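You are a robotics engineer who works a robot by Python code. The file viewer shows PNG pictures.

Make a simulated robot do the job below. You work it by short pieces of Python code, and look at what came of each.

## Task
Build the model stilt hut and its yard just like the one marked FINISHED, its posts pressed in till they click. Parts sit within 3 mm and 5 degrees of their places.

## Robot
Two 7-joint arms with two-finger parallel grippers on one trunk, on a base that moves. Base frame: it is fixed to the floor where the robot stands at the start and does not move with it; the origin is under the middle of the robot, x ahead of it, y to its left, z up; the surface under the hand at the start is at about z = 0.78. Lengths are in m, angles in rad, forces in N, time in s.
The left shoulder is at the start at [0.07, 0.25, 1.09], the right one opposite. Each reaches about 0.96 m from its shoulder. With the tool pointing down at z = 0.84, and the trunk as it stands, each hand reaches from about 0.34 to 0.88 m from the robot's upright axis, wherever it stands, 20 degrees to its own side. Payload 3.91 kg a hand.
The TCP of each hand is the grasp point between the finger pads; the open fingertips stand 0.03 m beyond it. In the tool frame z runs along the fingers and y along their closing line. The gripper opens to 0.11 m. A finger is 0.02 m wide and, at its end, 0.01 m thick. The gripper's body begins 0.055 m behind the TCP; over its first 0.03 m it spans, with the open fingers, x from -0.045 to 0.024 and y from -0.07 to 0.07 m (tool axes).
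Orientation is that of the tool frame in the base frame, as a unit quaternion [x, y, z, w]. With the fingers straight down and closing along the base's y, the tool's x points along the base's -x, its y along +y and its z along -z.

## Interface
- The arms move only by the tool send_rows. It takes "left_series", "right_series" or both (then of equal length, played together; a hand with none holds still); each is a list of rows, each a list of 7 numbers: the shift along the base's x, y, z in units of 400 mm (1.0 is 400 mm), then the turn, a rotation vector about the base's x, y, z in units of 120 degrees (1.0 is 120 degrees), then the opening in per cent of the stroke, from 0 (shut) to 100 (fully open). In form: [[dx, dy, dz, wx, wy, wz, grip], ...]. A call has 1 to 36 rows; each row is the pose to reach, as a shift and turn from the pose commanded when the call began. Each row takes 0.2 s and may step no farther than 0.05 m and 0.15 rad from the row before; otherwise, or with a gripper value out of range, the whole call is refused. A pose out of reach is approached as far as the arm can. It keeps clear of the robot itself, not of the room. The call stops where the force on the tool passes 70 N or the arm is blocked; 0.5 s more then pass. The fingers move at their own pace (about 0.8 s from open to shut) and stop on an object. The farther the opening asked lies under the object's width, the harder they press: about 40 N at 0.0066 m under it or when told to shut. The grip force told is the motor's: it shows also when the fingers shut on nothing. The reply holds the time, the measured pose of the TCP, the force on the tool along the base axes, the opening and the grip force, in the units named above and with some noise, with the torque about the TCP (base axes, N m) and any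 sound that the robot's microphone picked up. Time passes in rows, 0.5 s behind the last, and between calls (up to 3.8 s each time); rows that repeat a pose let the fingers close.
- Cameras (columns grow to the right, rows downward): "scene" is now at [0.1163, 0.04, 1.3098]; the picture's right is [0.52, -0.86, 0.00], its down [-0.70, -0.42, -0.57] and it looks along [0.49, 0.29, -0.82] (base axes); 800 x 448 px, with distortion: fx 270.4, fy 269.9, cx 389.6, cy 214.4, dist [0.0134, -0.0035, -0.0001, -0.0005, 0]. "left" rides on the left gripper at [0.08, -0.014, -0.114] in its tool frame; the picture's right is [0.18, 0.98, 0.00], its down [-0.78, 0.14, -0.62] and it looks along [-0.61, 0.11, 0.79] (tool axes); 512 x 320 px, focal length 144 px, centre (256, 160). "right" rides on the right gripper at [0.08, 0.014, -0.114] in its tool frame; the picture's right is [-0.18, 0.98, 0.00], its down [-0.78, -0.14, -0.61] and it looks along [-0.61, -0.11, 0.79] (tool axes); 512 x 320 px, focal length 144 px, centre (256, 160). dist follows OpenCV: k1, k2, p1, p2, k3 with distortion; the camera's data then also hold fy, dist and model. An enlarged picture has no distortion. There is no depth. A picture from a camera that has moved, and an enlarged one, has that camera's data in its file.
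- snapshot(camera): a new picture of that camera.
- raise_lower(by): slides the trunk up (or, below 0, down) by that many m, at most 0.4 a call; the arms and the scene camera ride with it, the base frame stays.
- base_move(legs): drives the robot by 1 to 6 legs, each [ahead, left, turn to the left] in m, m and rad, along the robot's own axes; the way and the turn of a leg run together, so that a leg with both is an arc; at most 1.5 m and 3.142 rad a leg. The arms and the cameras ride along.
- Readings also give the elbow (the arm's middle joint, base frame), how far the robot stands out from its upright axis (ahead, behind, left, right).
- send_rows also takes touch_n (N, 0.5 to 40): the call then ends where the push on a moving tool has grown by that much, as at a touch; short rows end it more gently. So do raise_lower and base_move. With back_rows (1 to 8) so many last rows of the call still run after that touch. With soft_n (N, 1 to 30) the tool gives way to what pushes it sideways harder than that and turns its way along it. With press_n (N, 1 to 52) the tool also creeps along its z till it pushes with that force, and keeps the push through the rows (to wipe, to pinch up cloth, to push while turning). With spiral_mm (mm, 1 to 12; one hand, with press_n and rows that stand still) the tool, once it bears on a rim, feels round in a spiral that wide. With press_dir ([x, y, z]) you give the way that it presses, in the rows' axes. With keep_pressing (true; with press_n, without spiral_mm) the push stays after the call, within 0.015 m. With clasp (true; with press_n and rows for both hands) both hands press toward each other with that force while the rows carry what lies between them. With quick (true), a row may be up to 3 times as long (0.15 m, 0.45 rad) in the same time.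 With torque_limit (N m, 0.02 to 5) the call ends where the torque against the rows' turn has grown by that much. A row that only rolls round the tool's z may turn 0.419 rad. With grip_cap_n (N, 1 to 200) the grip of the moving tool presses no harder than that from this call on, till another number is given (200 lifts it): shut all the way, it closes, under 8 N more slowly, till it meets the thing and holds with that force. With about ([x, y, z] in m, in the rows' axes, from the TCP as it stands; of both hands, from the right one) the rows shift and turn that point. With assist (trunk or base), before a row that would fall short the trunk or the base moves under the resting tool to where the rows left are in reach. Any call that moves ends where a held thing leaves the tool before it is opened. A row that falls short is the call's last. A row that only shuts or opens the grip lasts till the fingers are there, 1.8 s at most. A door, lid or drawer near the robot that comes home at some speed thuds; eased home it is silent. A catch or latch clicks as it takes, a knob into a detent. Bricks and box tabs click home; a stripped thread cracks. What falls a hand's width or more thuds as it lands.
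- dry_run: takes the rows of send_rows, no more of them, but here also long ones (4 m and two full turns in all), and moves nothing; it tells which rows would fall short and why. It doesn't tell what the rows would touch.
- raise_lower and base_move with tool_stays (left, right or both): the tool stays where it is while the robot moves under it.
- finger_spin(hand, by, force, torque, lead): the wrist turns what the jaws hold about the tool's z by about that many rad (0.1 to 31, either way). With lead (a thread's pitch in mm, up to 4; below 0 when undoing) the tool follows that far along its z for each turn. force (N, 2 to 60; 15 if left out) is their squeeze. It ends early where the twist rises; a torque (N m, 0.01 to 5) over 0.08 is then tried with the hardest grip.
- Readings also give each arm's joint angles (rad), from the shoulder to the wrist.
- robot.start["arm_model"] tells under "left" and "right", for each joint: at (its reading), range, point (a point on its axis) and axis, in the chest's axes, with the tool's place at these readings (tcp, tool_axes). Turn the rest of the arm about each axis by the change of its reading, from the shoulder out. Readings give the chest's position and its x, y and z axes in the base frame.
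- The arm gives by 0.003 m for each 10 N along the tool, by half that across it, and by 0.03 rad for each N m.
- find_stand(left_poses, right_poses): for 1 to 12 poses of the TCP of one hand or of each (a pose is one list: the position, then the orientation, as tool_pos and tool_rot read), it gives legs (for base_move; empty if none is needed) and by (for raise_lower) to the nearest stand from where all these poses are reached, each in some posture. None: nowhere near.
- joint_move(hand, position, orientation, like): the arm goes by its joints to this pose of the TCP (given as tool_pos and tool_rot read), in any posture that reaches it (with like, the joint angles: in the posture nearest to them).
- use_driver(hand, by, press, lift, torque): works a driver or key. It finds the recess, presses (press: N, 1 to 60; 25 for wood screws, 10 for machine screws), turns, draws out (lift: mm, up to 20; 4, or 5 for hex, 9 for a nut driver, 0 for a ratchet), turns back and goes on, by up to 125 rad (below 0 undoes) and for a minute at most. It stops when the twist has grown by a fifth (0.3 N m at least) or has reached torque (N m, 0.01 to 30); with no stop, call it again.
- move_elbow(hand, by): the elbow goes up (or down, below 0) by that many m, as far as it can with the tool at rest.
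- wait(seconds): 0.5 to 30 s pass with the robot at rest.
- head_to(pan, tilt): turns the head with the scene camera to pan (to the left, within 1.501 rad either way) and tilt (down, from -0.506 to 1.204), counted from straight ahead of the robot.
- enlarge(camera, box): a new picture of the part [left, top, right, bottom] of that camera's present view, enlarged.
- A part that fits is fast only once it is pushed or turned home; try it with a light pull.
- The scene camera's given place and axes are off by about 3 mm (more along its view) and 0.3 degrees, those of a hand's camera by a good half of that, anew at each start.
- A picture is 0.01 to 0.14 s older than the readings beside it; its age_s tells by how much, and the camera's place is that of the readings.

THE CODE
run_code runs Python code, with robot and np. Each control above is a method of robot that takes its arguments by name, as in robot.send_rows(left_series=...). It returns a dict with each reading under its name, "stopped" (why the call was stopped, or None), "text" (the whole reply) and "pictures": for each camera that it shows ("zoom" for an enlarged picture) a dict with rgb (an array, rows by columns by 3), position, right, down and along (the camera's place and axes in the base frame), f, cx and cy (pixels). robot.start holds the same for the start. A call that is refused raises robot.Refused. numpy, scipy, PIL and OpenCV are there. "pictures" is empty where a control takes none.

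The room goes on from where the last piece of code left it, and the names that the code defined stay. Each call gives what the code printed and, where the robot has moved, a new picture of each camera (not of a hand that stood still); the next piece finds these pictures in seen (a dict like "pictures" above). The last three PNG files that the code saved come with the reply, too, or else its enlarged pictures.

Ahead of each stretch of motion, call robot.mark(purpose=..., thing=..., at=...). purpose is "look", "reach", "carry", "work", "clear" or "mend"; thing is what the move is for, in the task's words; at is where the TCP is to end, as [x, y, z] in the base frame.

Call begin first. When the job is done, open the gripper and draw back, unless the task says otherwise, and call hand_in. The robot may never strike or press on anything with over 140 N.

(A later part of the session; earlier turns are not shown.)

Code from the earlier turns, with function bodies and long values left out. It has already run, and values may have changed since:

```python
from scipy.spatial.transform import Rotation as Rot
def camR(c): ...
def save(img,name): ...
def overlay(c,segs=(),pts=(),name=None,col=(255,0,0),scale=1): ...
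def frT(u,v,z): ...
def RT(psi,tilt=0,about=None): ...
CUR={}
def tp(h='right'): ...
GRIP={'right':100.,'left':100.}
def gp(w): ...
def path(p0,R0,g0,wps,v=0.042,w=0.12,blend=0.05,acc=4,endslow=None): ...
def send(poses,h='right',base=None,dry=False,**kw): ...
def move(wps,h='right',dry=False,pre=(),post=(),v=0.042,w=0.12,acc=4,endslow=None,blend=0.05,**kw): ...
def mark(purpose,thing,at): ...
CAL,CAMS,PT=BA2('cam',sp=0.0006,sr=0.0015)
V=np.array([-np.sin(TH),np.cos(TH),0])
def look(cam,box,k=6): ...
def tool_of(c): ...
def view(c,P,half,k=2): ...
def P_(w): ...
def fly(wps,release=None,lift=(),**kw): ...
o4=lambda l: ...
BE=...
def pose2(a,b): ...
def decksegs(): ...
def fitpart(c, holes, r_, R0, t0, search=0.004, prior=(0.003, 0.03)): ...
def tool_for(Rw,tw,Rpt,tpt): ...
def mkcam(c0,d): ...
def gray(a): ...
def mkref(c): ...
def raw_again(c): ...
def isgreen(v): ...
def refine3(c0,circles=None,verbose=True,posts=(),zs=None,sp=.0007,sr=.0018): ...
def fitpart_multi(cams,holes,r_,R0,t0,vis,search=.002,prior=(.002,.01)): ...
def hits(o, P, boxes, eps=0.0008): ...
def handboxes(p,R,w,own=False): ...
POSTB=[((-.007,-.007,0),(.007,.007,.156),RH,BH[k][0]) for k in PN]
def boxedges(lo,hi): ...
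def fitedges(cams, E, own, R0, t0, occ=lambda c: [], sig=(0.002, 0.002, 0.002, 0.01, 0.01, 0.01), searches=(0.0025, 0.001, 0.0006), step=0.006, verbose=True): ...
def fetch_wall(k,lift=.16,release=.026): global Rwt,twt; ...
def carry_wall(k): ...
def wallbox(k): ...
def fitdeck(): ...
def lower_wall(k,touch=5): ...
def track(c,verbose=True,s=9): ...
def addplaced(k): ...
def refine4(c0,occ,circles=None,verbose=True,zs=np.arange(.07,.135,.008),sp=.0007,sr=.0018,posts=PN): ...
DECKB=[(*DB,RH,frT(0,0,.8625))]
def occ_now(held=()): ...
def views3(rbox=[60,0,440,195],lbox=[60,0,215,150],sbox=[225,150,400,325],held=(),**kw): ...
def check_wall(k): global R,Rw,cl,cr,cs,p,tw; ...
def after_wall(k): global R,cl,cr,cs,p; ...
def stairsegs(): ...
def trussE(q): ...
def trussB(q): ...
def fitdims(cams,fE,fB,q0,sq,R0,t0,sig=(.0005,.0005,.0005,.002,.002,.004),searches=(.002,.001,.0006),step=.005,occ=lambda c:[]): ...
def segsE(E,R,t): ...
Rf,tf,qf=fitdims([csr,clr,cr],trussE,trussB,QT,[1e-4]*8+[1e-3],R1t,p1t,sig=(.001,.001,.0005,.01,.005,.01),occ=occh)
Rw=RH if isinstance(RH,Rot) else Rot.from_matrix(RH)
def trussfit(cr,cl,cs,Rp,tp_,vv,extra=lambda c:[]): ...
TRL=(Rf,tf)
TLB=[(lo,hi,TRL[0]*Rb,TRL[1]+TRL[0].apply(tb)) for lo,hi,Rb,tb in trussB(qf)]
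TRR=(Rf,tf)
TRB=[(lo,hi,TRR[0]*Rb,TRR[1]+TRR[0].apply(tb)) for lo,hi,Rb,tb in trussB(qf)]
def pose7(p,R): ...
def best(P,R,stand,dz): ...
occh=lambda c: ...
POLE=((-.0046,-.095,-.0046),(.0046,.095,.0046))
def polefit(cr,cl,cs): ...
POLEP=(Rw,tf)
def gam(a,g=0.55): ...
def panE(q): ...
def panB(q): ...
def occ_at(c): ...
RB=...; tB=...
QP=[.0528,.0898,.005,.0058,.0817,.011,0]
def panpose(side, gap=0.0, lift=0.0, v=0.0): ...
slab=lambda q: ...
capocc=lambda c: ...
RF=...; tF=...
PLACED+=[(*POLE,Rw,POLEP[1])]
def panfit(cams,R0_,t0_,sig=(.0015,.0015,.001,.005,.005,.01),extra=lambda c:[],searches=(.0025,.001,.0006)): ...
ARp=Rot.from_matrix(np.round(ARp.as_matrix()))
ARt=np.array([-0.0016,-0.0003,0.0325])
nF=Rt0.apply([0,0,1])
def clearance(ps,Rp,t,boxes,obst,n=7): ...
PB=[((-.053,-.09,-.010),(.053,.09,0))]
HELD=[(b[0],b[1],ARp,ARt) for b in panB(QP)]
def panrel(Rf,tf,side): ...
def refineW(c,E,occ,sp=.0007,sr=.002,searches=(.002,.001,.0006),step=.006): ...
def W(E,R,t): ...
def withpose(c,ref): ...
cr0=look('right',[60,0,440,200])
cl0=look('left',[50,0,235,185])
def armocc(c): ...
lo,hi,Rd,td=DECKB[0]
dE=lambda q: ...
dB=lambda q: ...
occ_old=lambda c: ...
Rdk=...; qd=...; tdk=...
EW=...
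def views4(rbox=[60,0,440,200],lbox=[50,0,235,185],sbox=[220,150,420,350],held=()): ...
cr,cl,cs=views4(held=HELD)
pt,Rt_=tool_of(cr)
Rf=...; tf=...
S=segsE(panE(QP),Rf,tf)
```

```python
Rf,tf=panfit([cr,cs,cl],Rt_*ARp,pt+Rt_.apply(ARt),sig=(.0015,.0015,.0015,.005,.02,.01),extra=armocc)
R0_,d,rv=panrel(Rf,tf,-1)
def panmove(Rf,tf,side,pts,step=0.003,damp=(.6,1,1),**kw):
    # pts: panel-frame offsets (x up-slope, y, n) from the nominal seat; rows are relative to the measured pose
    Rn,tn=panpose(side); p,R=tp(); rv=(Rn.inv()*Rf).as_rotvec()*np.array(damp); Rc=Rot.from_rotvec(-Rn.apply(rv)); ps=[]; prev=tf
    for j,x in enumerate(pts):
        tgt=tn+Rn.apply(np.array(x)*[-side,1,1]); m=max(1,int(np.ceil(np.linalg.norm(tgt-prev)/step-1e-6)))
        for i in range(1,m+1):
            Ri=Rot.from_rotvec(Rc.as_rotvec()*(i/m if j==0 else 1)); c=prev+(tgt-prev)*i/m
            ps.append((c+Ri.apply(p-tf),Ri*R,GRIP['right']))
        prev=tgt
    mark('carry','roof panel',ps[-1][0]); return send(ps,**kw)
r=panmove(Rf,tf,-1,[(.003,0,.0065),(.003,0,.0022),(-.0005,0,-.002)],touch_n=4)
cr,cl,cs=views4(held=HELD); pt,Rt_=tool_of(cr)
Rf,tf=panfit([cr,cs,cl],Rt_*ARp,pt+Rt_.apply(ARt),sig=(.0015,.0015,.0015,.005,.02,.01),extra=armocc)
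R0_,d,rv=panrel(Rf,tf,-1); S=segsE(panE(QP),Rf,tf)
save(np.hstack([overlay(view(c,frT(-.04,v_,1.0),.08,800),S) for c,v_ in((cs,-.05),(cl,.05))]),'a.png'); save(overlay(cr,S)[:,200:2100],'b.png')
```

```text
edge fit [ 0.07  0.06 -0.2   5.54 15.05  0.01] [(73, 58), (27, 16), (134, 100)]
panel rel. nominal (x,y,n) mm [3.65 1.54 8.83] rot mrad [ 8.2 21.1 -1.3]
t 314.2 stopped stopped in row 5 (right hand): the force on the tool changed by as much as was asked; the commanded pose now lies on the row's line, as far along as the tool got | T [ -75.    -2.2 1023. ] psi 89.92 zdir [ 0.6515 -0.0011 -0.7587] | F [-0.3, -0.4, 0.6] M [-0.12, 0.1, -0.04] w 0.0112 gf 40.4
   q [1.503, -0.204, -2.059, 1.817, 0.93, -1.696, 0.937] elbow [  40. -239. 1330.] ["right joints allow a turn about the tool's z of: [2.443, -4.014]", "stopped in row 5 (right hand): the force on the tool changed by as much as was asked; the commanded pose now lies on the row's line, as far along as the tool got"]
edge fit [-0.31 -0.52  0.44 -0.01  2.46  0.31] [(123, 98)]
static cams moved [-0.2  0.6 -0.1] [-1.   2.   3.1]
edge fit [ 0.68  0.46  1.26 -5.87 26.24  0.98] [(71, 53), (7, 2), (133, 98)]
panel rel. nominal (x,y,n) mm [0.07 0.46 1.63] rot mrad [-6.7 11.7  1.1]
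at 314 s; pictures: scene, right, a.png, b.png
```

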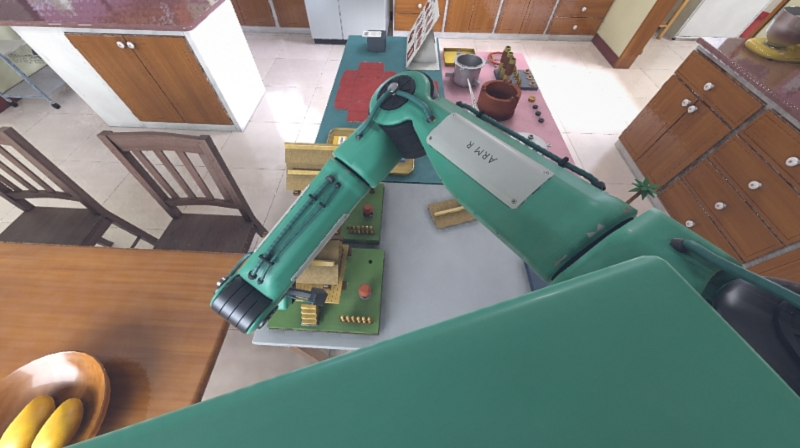

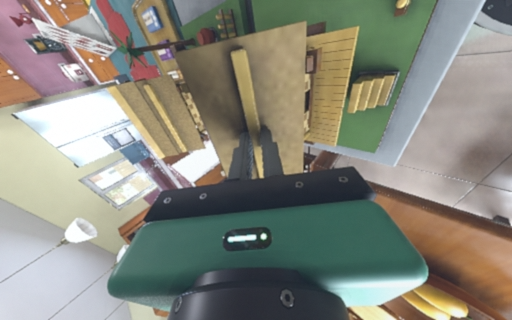

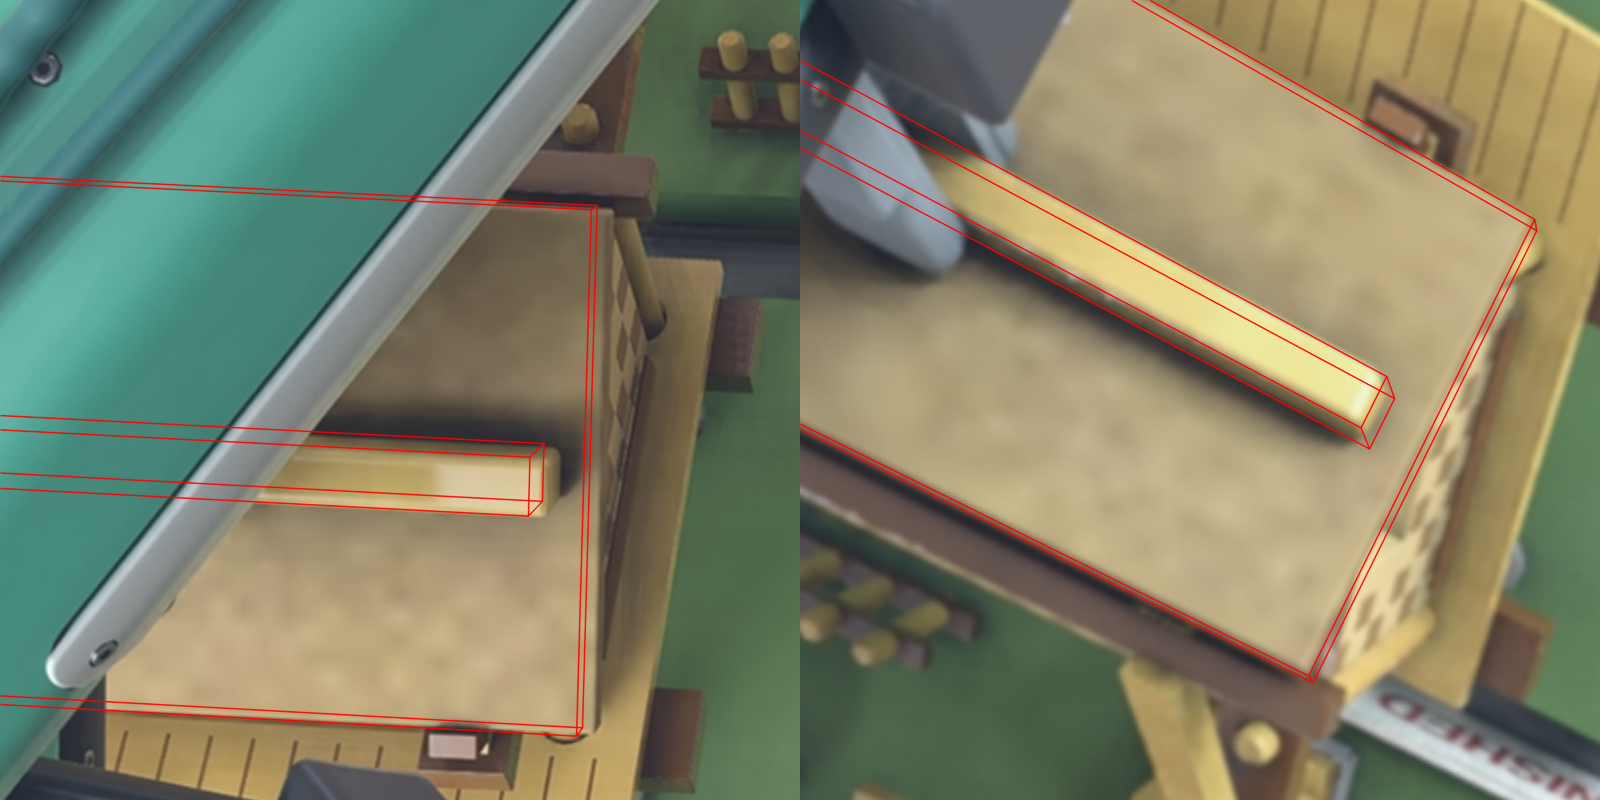

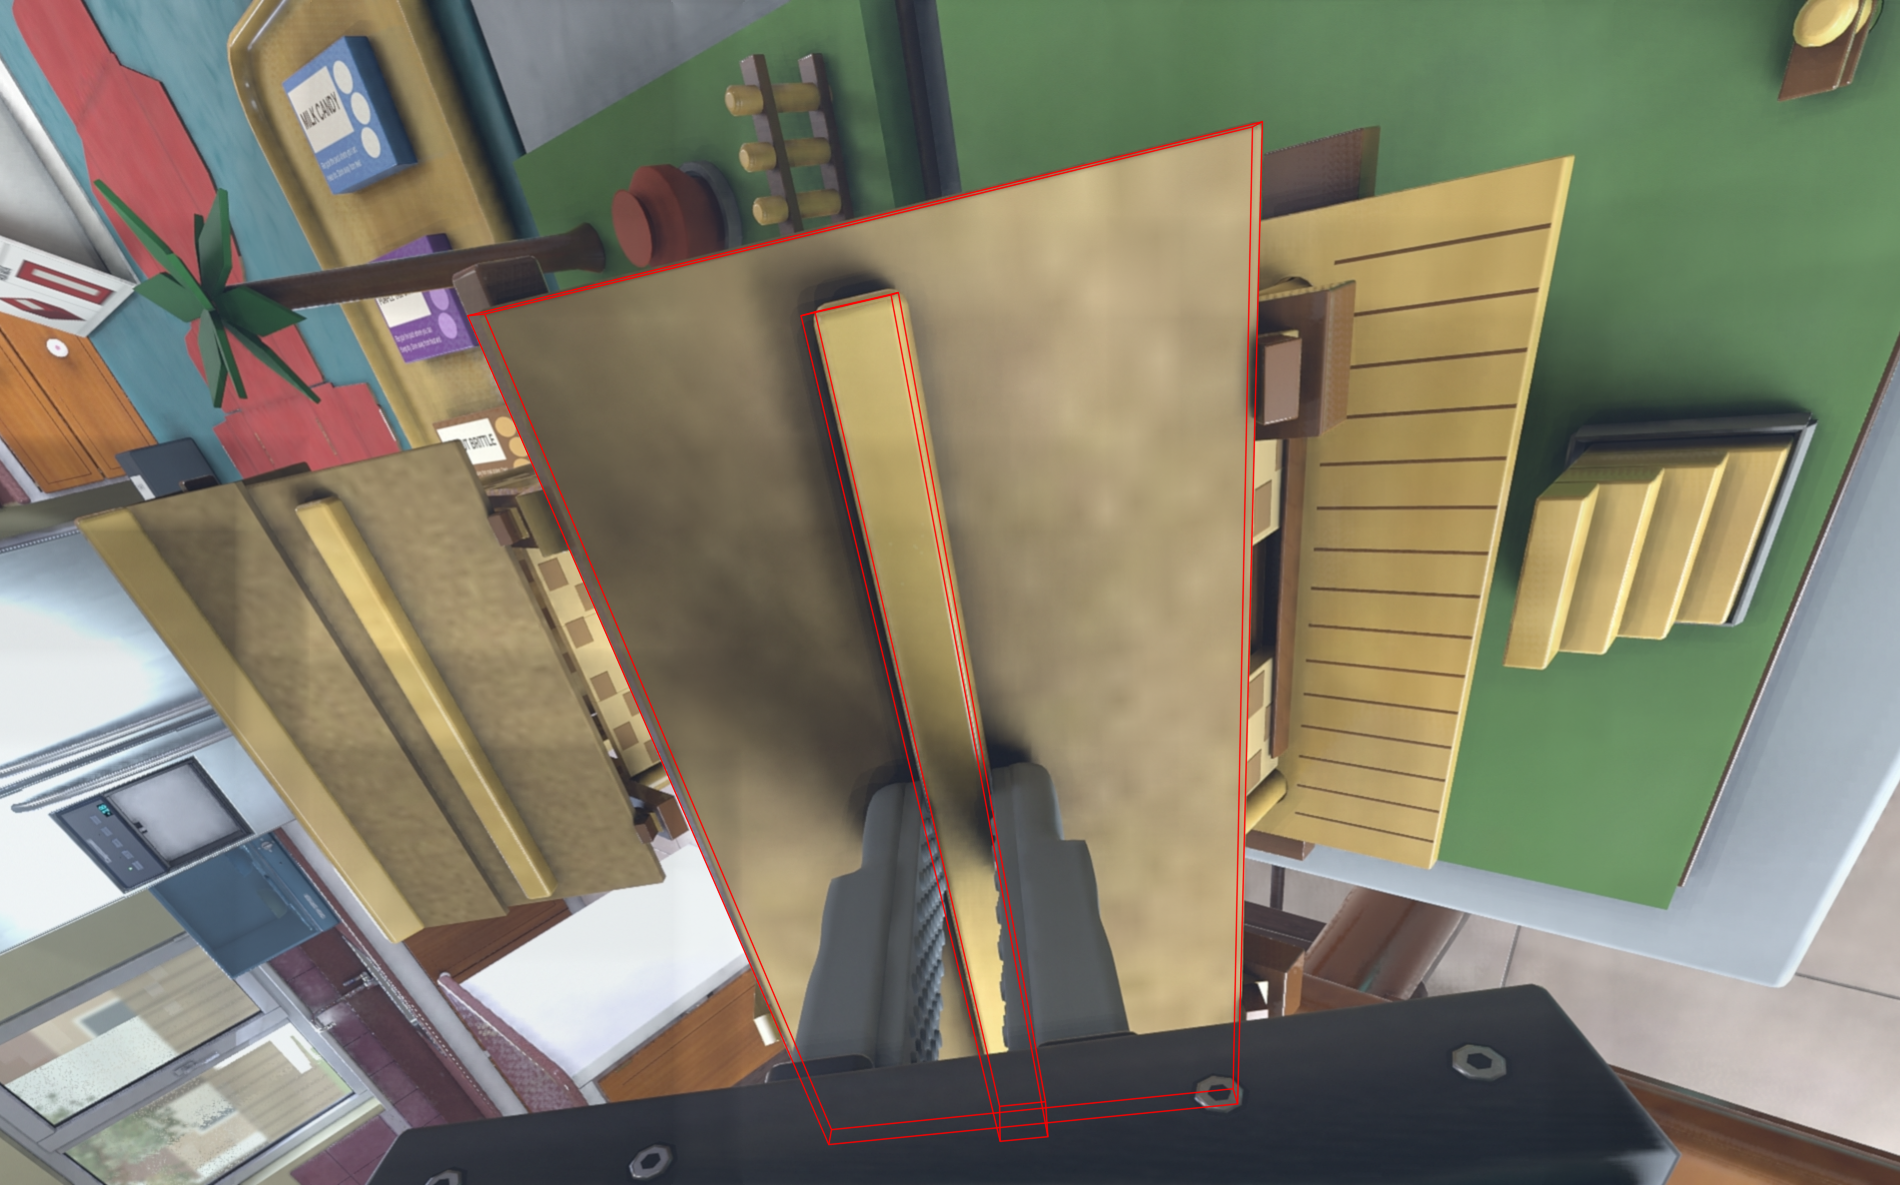

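```python
def views4(rbox=[60,0,440,200],lbox=[50,0,235,185],sbox=[220,150,420,350],held=()):
    o=occ_now(held); oc=lambda c:o(c)+armocc(c)
    cr=refineW(look('right',rbox),EW,oc,sp=.0005,sr=.0012)
    cl0=look('left',lbox); print('left cam moved',((np.array(cl0['position'])-CAMS['L11']['position'])*1e3).round(1))
    cs=refine4(look('scene',sbox),oc,sp=.0005,sr=.001)
    return cr,withpose(cl0,CAMS['L11']),cs
cr,cl,cs=views4(held=HELD); pt,Rt_=tool_of(cr)
ARp1=ARp*Rot.from_rotvec([.004,.015,0])
Rf,tf=panfit([cr,cs,cl],Rt_*ARp1,pt+Rt_.apply(ARt+[0,0,.0002]),sig=(.001,.001,.001,.005,.01,.005),extra=armocc,searches=(.001,.0007,.0005))
R0_,d,rv=panrel(Rf,tf,-1); S=segsE(panE(QP),Rf,tf)
save(np.hstack([overlay(view(c,frT(-.04,v_,1.0),.08,800),S) for c,v_ in((cs,-.05),(cl,.05))]),'a.png')
save(np.hstack([view(c,frT(-.09,v_,.963),.02,500)['rgb'] for c,v_ in((cs,-.062),(cr,-.062),(cl,.062))]),'b.png')
r=robot.wait(seconds=0.5) if False else None; print(CUR['right_contact_force'],CUR['right_torque'])
```

```text
edge fit [-0.32 -0.51  0.44 -0.04  2.42  0.28] [(123, 98)]
left cam moved [-0.2  0.6 -0.1]
refine scene edges 32 other 2 [-0.09  0.17 -0.09  0.5   0.41 -0.24] inl 34 med px 0.17
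edge fit [ 0.62  0.24  1.26 10.16 12.62 -3.61] [(69, 49), (25, 11), (134, 108)]
panel rel. nominal (x,y,n) mm [0.03 0.22 1.42] rot mrad [13.3 13.1 -3.4]
[-0.3, -0.4, 0.6] [-0.12, 0.1, -0.04]
at 314 s; pictures: a.png, b.png
```

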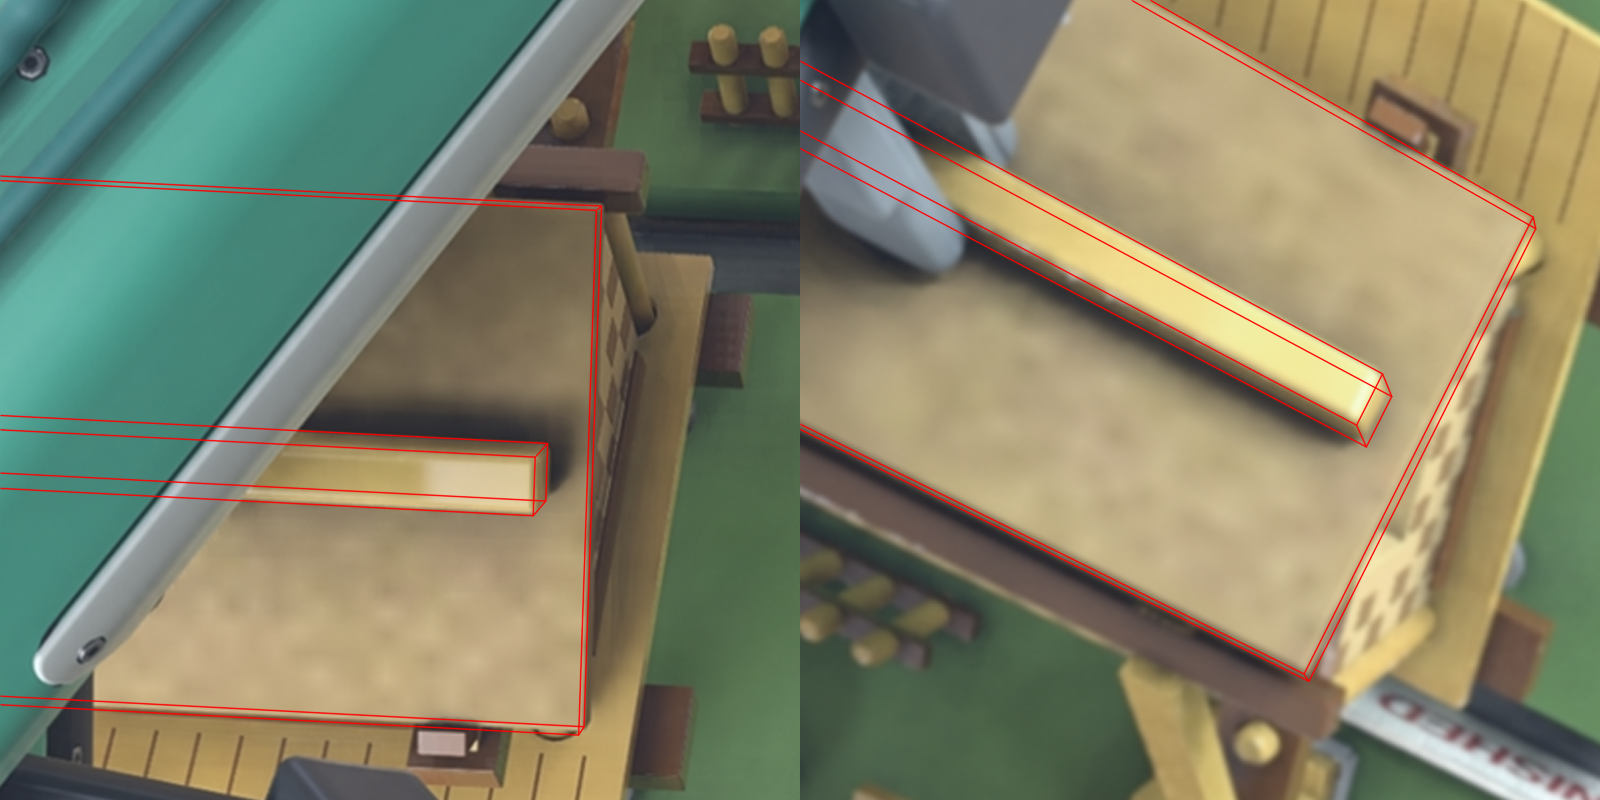

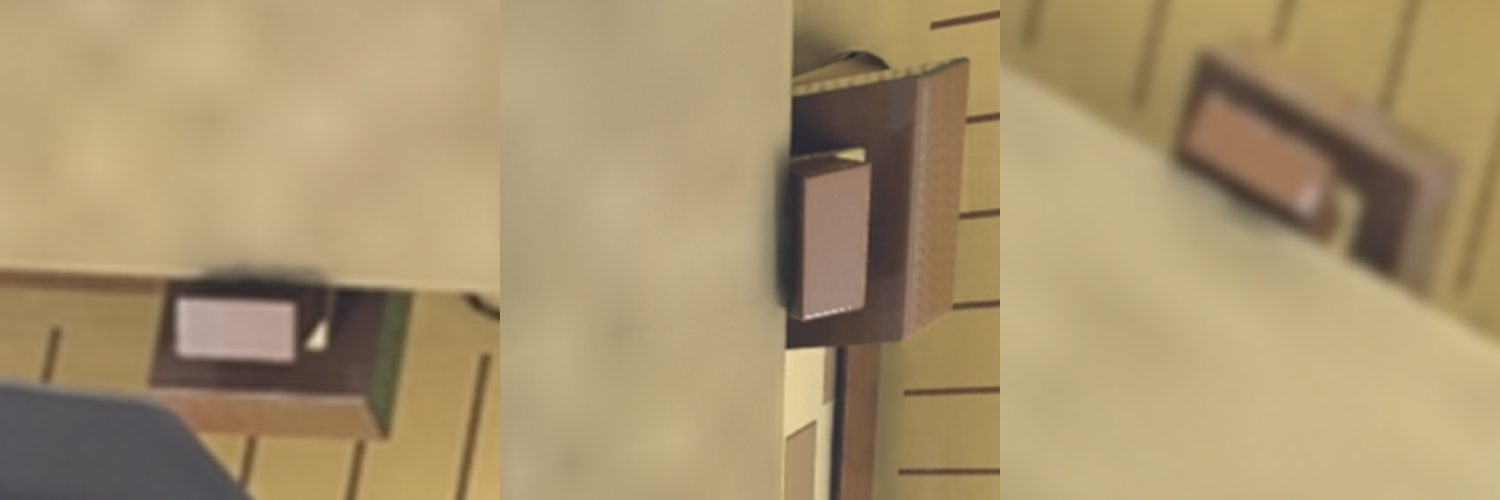

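```python
p0,R0=tp(); gB=frT(0.2686,-0.4314,0.8227); Rg=RT(108.73); w=gp(0.036)
wps=[(p0+0.05*nF,R0,w,0.02),(frT(-0.05,-0.22,1.10),RT(95,-15,V),w,0.10),(gB+[0,0,.11],Rg,w,.06),(gB,Rg,w)]
ps=path(p0+0.02*nF,R0,w,wps,acc=3,endslow=4); print([tuple(round(float(x)) for x in P_(p[0])) for p in ps])
RFp,tFp=panpose(-1,gap=.0005); FPB=[(b[0],b[1],RFp,tFp) for b in panB(QP)]
print(clearance(ps,Rot.identity(),np.zeros(3),[((-.011,-.035,-.05),(.011,.035,.03))],PLACED+FPB))
mark('reach','roof panel',gB)
r=fly(wps,release=0.030,lift=(0.007*nF,0.02*nF),post=[(gB,Rg,0)],endslow=4)
cr=look('right',[60,0,400,200]); cs=refine4(look('scene',[240,130,500,350]),lambda c:occ_now()(c)+FPB,sp=.0005,sr=.001); cl=refine4(look('left',[30,0,235,185]),lambda c:occ_now()(c)+FPB)
save(cs['rgb'],'a.png'); save(cl['rgb'],'b.png')
```

```text
[(-97, -2, 1049), (-103, -19, 1064), (-92, -58, 1071), (-82, -97, 1078), (-72, -136, 1085), (-59, -174, 1090), (-39, -209, 1088), (-13, -239, 1079), (16, -264, 1065), (47, -285, 1049), (78, -305, 1032), (110, -326, 1016), (141, -347, 1000), (172, -367, 984), (203, -388, 967), (234, -408, 950), (258, -424, 922), (268, -431, 884), (269, -431, 853), (269, -431, 833), (269, -431, 823)]
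[26, 42, 41, 43, 55, 82, 109, 134, 159, 184, 209, 237, 267, 295, 323, 352, 375, 385, 388, 391, 392]
24 rows: every row is in reach
t 320.6 stopped None | T [ 268.5 -430.2  822.6] psi 108.85 zdir [ 0.0039  0.0045 -1.    ] | F [-0.1, 0.1, 0.6] M [-0.06, -0.06, -0.01] w 0.0112 gf 39.7
   q [1.262, 0.771, -2.084, 1.196, 1.623, -0.805, -1.084] elbow [  65. -615. 1269.] ["right joints allow a turn about the tool's z of: [4.189, -1.92]"]
refine scene edges 42 other 2 [ 0.04  0.32 -0.52  0.35  0.18 -0.05] inl 44 med px 0.09
refine left edges 13 other 0 [ 0.07 -0.1   0.07 -0.58 -0.61 -0.37] inl 13 med px 0.09
at 321 s; pictures: scene, right, a.png, b.png
```

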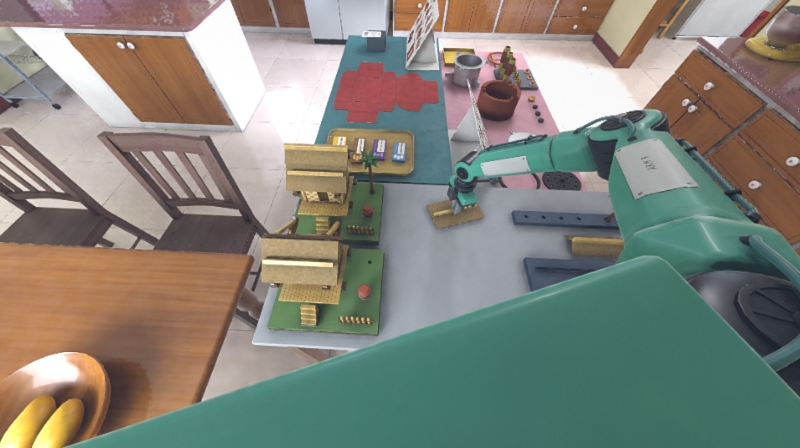

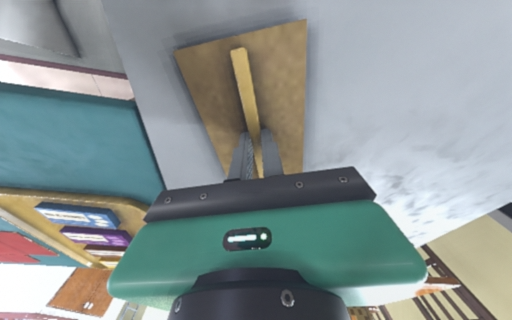

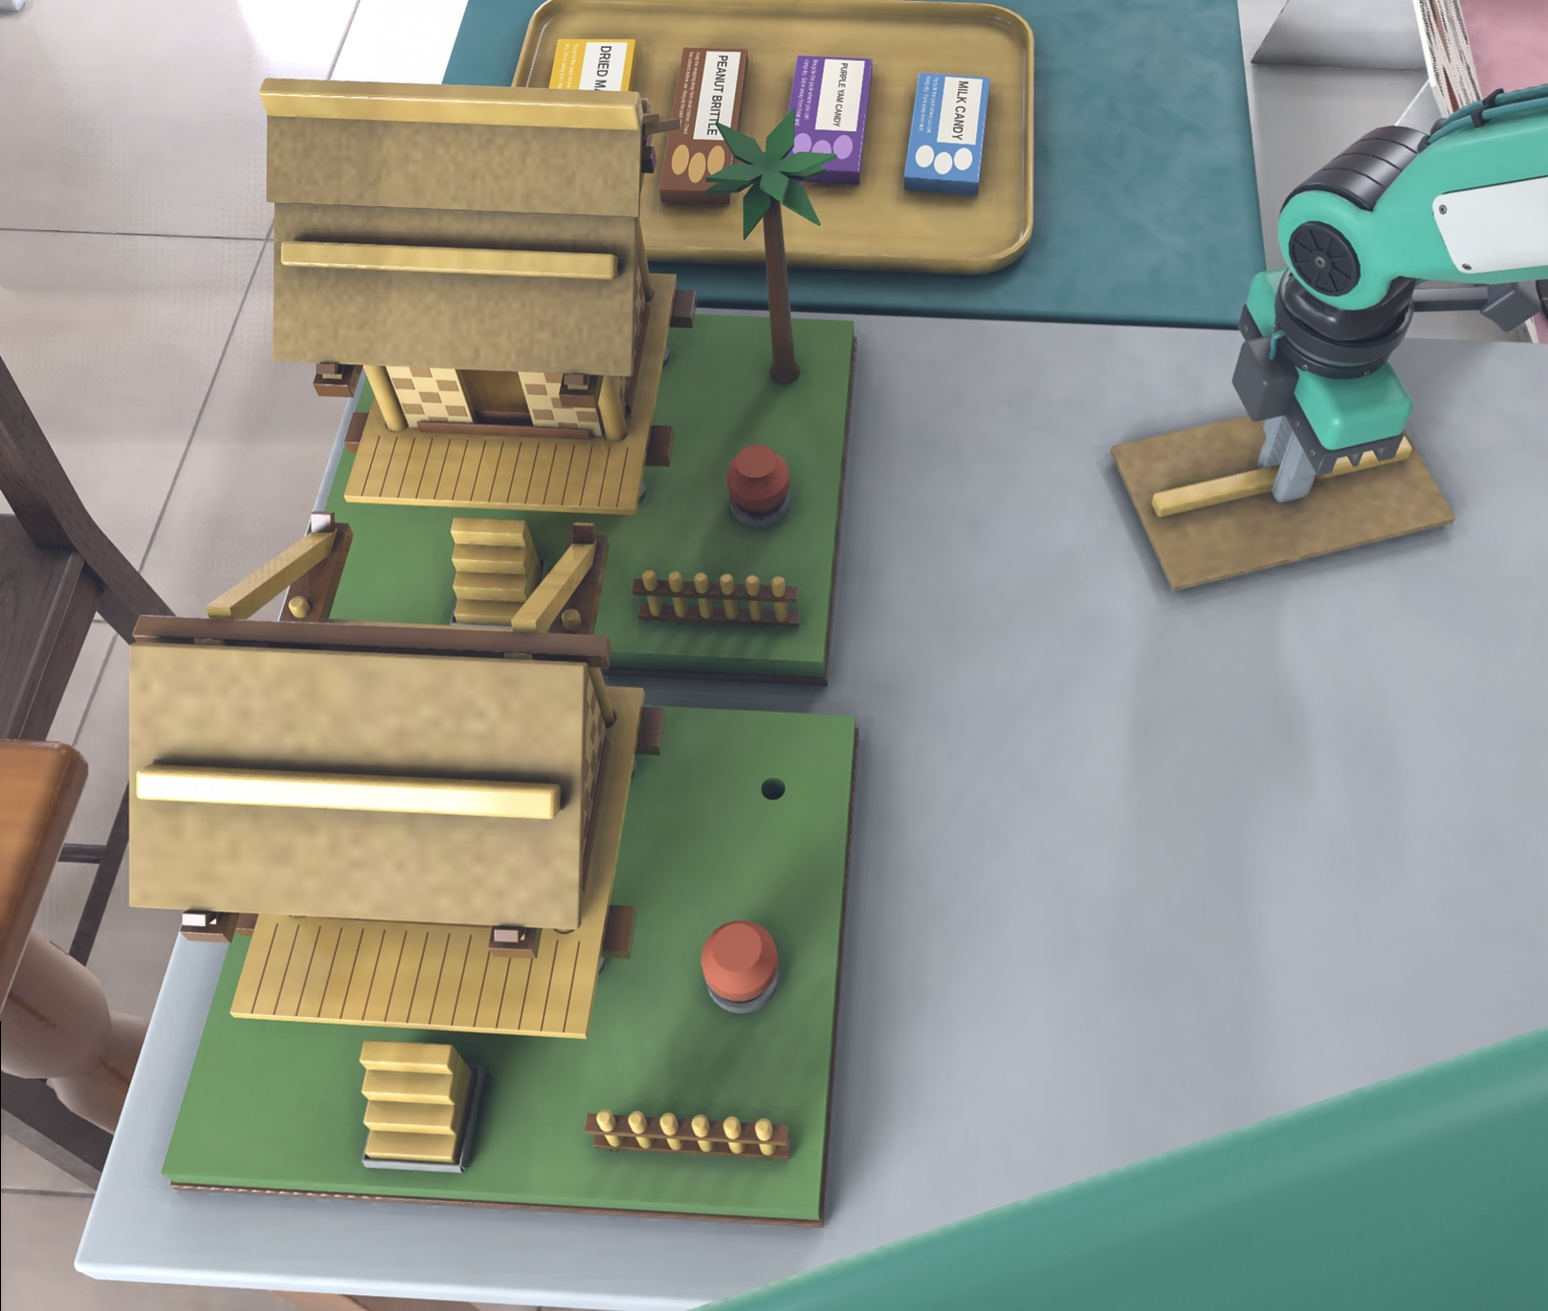

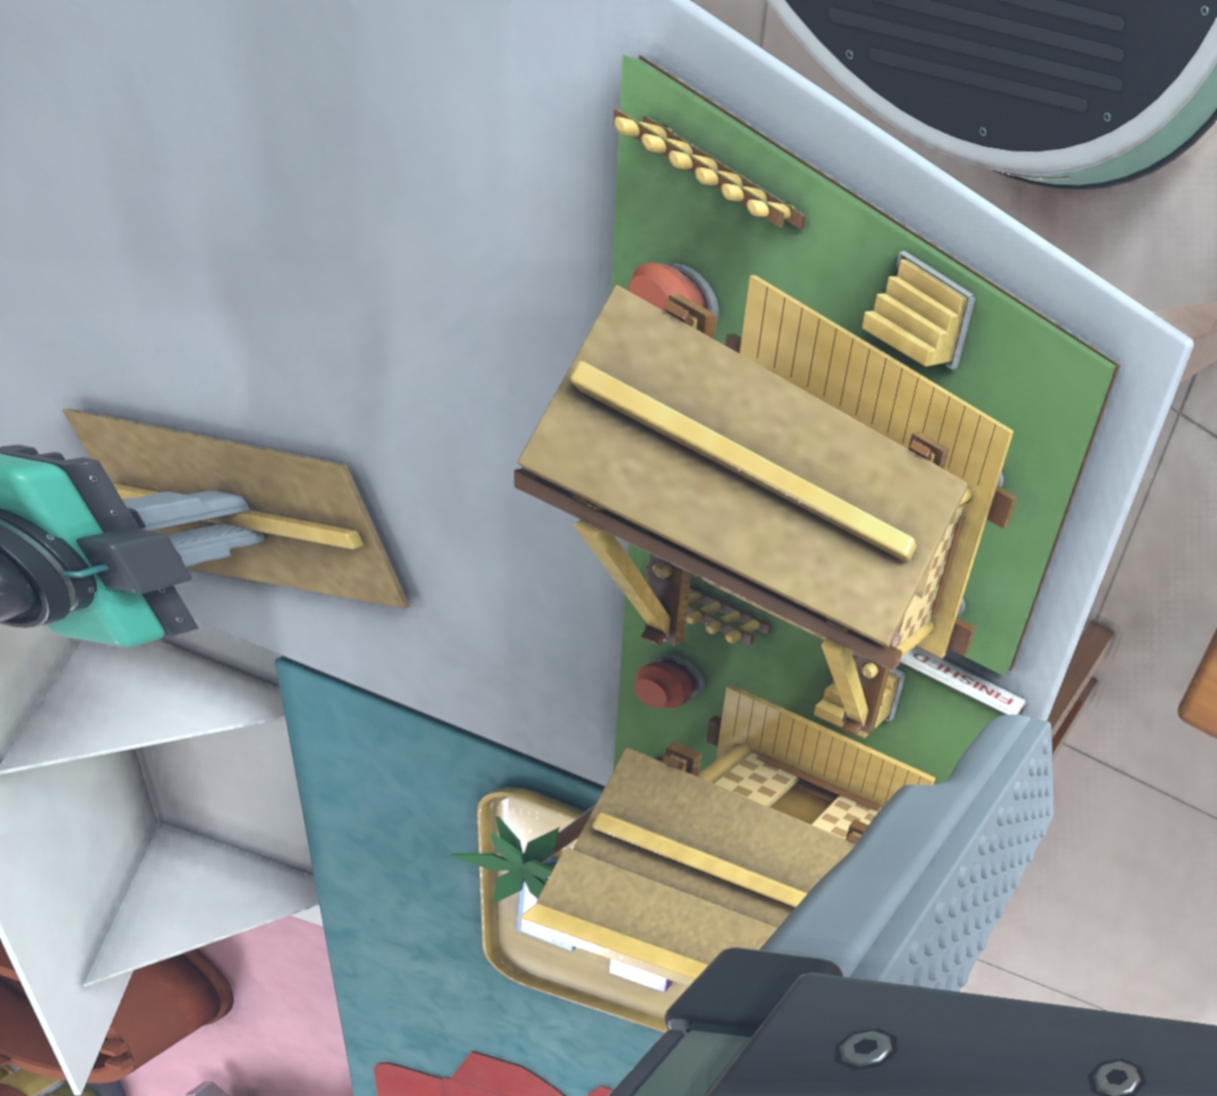

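```python
CAMS['S12'],CAMS['L12'],CAMS['R12']=cs,cl,cr
cl=withpose(cl,CAMS['L11']) if cl['rgb'].shape==CAMS['L11']['rgb'].shape else cl
RFp,tFp=fitedges([cs,cl],panE(QP)[:12],[b[:2] for b in panB(QP)],*panpose(-1,gap=.0005),sig=(.001,.001,.001,.005,.005,.005),searches=(.0012,.0007,.0005))
panrel(RFp,tFp,-1); FPB=[(b[0],b[1],RFp,tFp) for b in panB(QP)]; PLACED+=FPB
save(np.hstack([overlay(view(c,frT(-.04,0,1.0),.12,800),segsE(panE(QP),RFp,tFp)) for c in(cs,cl)]),'a.png')
Rf,tf=panfit([cr,cs,cl],RB,tB,sig=(.0015,.0015,.0007,.003,.005,.01))
pt,Rt_=tool_of(cr); BRp=Rt_.inv()*Rf; BRt=Rt_.inv().apply(tf-pt); print(P_(tf),(BRt*1e3).round(2),BRp.as_matrix().round(4))
save(overlay(cr,segsE(panE(QP),Rf,tf))[:,500:1700],'b.png')
BRp=Rot.from_matrix(np.round(BRp.as_matrix()))
Rt0,tt0=panpose(1,gap=0.0035,lift=0.011)
ph,Rh=tool_for(Rt0,tt0,BRp,BRt); nB=Rt0.apply([0,0,1]); print(P_(ph))
p0,R0=tp()
wps=[(p0+[0,0,0.05],R0,0,0.04),(ph+0.032*nB-0.25*V,RT(90,32,V),0,0.05),(ph+0.028*nB,Rh,0,0.03),(ph,Rh,0)]
ps=path(p0,R0,0,wps,acc=3,endslow=5)
FIN=[((-.1,-.095,-.16),(.1,.095,.015),Rw,frT(.28,.02,.955)),((-.04,-.095,0),(.04,.095,.105),Rw,frT(.28,.02,.955)),((-.07,-.095,0),(.07,.095,.06),Rw,frT(.28,.02,.955)),((-.04,-.04,-.2),(.04,.04,0),Rw,frT(.325,-.125,.99))]
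HB=[b[:2] for b in handboxes(np.zeros(3),Rot.identity(),.012)]
print([tuple(round(float(x)) for x in P_(p[0])) for p in ps]); print(clearance(ps,BRp,BRt,PB,PLACED+POSTB+DECKB)); print(clearance(ps,BRp,BRt,PB,FIN)); print(clearance(ps,Rot.identity(),np.zeros(3),HB,FIN))
move(wps,dry=True,acc=3,endslow=5);
```

```text
edge fit [-0.61 -0.09 -0.14 -2.65  4.46  4.31] [(141, 123), (141, 126)]
panel rel. nominal (x,y,n) mm [-0.11 -0.09 -0.14] rot mrad [-2.6  4.5  4.3]
edge fit [ 0.81  1.27  0.49  2.42 14.05  0.23] [(73, 63), (144, 123), (149, 119)]
(np.float64(269.0), np.float64(-429.9), np.float64(790.7)) [-0.79 -0.42 31.56] [[ 0.0004 -1.     -0.002 ]
 [-0.9999 -0.0003 -0.0144]
 [ 0.0144  0.002  -0.9999]]
(np.float64(77.0), np.float64(-0.8), np.float64(1033.0))
[(268, -430, 836), (265, -427, 863), (248, -409, 895), (225, -385, 919), (203, -361, 944), (180, -337, 968), (157, -314, 993), (135, -290, 1017), (112, -265, 1041), (99, -229, 1055), (97, -188, 1057), (96, -147, 1056), (96, -106, 1056), (96, -65, 1055), (95, -33, 1055), (91, -9, 1050), (82, -2, 1039), (77, -1, 1033)]
[310, 302, 276, 244, 216, 185, 157, 124, 90, 57, 37, 32, 32, 33, 33, 27, 14, 6]
[162, 159, 142, 124, 112, 108, 113, 122, 107, 88, 68, 65, 66, 68, 68, 71, 78, 83]
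[208, 205, 187, 166, 150, 140, 130, 129, 136, 132, 101, 71, 53, 51, 49, 48, 49, 52]
18 rows: every row is in reach
at 321 s; pictures: scene, a.png, b.png
```

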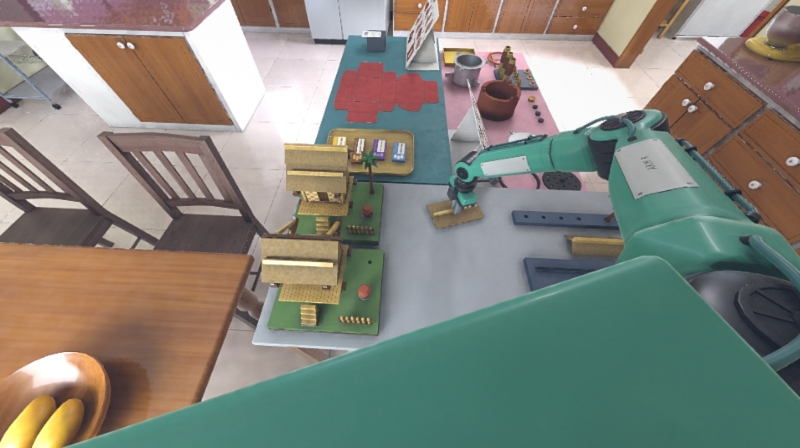

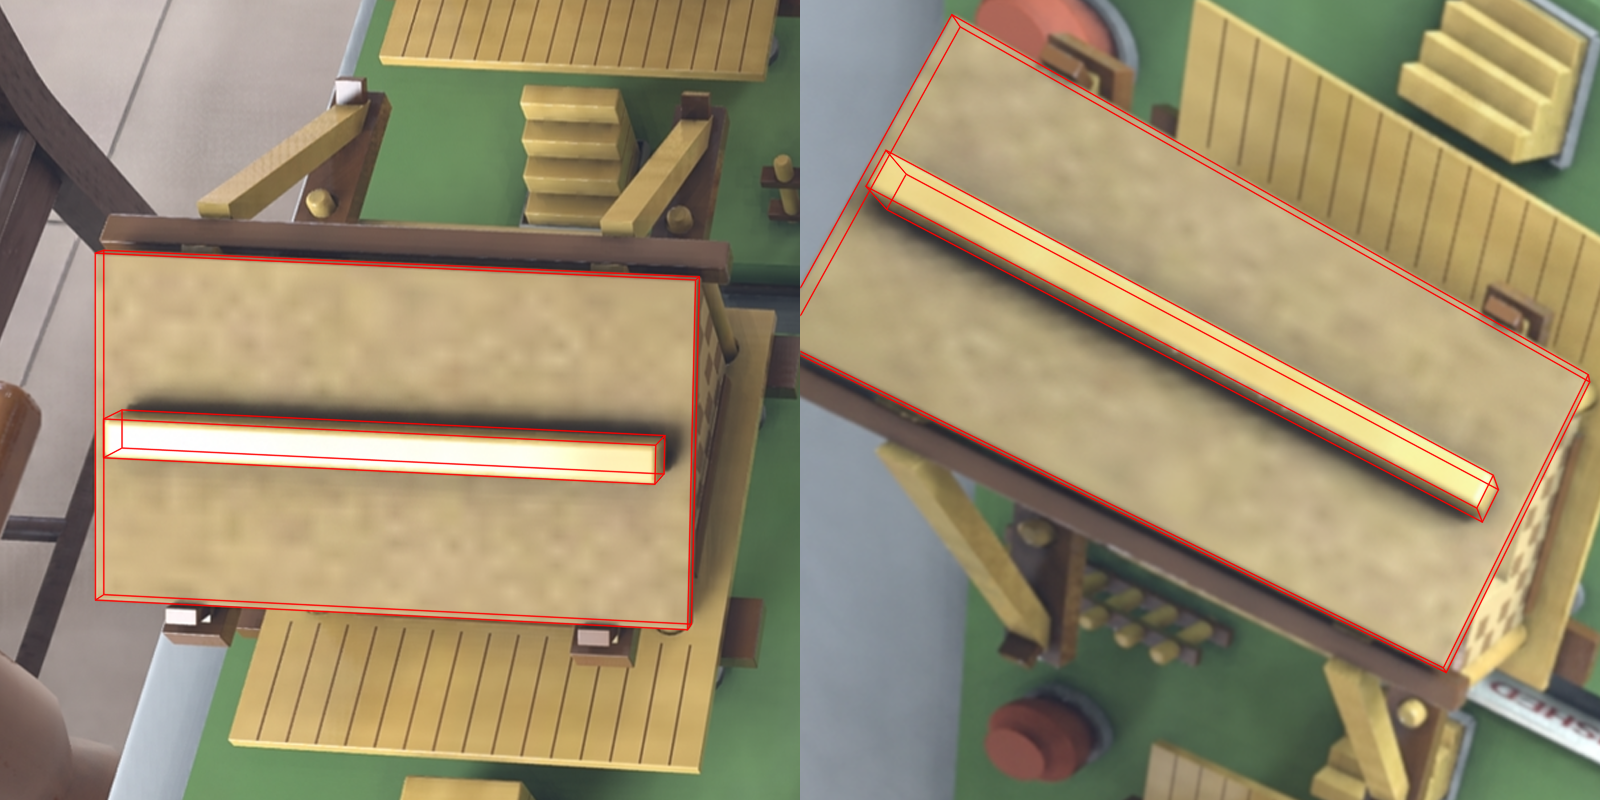

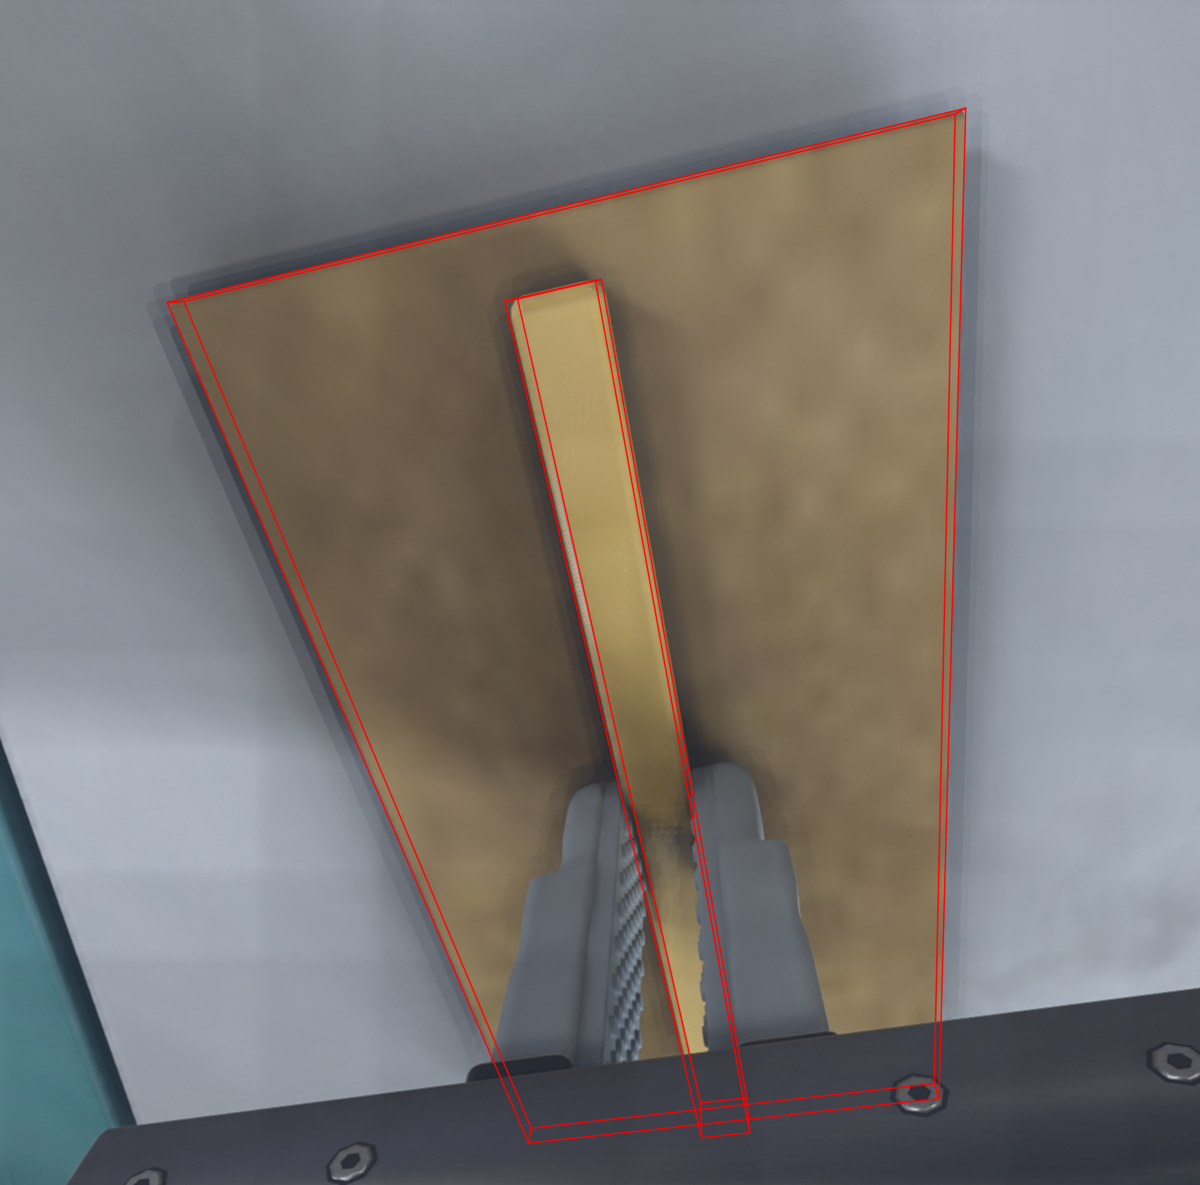

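```python
mark('carry','roof panel',ph)
r=fly(wps,endslow=5)
HELD=[(b[0],b[1],BRp,BRt) for b in panB(QP)]
EW+=W([e_ for e_ in panE(QP)[:12] if min(e_[0][2],e_[1][2])>-1e-6],RFp,tFp)
cr,cl,cs=views4(rbox=[60,0,460,200],held=HELD); pt,Rt_=tool_of(cr)
Rf,tf=panfit([cr,cs,cl],Rt_*BRp,pt+Rt_.apply(BRt),sig=(.001,.001,.001,.005,.01,.005),extra=lambda c:armocc(c)+FPB,searches=(.0015,.0008,.0005))
R0_,d,rv=panrel(Rf,tf,1); print('in tool',(Rt_.inv().apply(tf-pt)*1e3).round(2)); S=segsE(panE(QP),Rf,tf)
save(np.hstack([overlay(view(c,frT(.03,0,1.0),.13,800),S) for c in(cs,cl)]),'a.png'); save(overlay(cr,S+[np.array(e_) for e_ in EW[:7]+EW[-7:]])[:,200:2150],'b.png')
```

```text
18 rows: every row is in reach
t 324.7 stopped None | T [  79.2   -0.5 1033.2] psi 90.1 zdir [-0.6389 -0.0023 -0.7693] | F [-0.3, -0.7, -0.7] M [0.0, 0.02, -0.03] w 0.0112 gf 40.3
   q [1.424, 0.072, -1.871, 1.007, 2.276, -1.473, -0.421] elbow [  85. -335. 1302.] ["right joints allow a turn about the tool's z of: [3.665, -2.618]"]
edge fit [ 0.25 -0.1   0.58  0.49  1.04  0.32] [(109, 90)]
left cam moved [-0.1 -0.3  0.2]
refine scene edges 42 other 2 [ 0.01  0.31 -0.55  0.35  0.18  0.  ] inl 44 med px 0.1
edge fit [-0.33  0.01 -0.21 -2.57  3.27  1.09] [(73, 71), (157, 155), (155, 151)]
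panel rel. nominal (x,y,n) mm [-2.21 -0.26 11.52] rot mrad [-4.3 -2.1  0.3]
in tool [-0.79 -0.1  31.77]
at 325 s; pictures: scene, right, a.png, b.png
```

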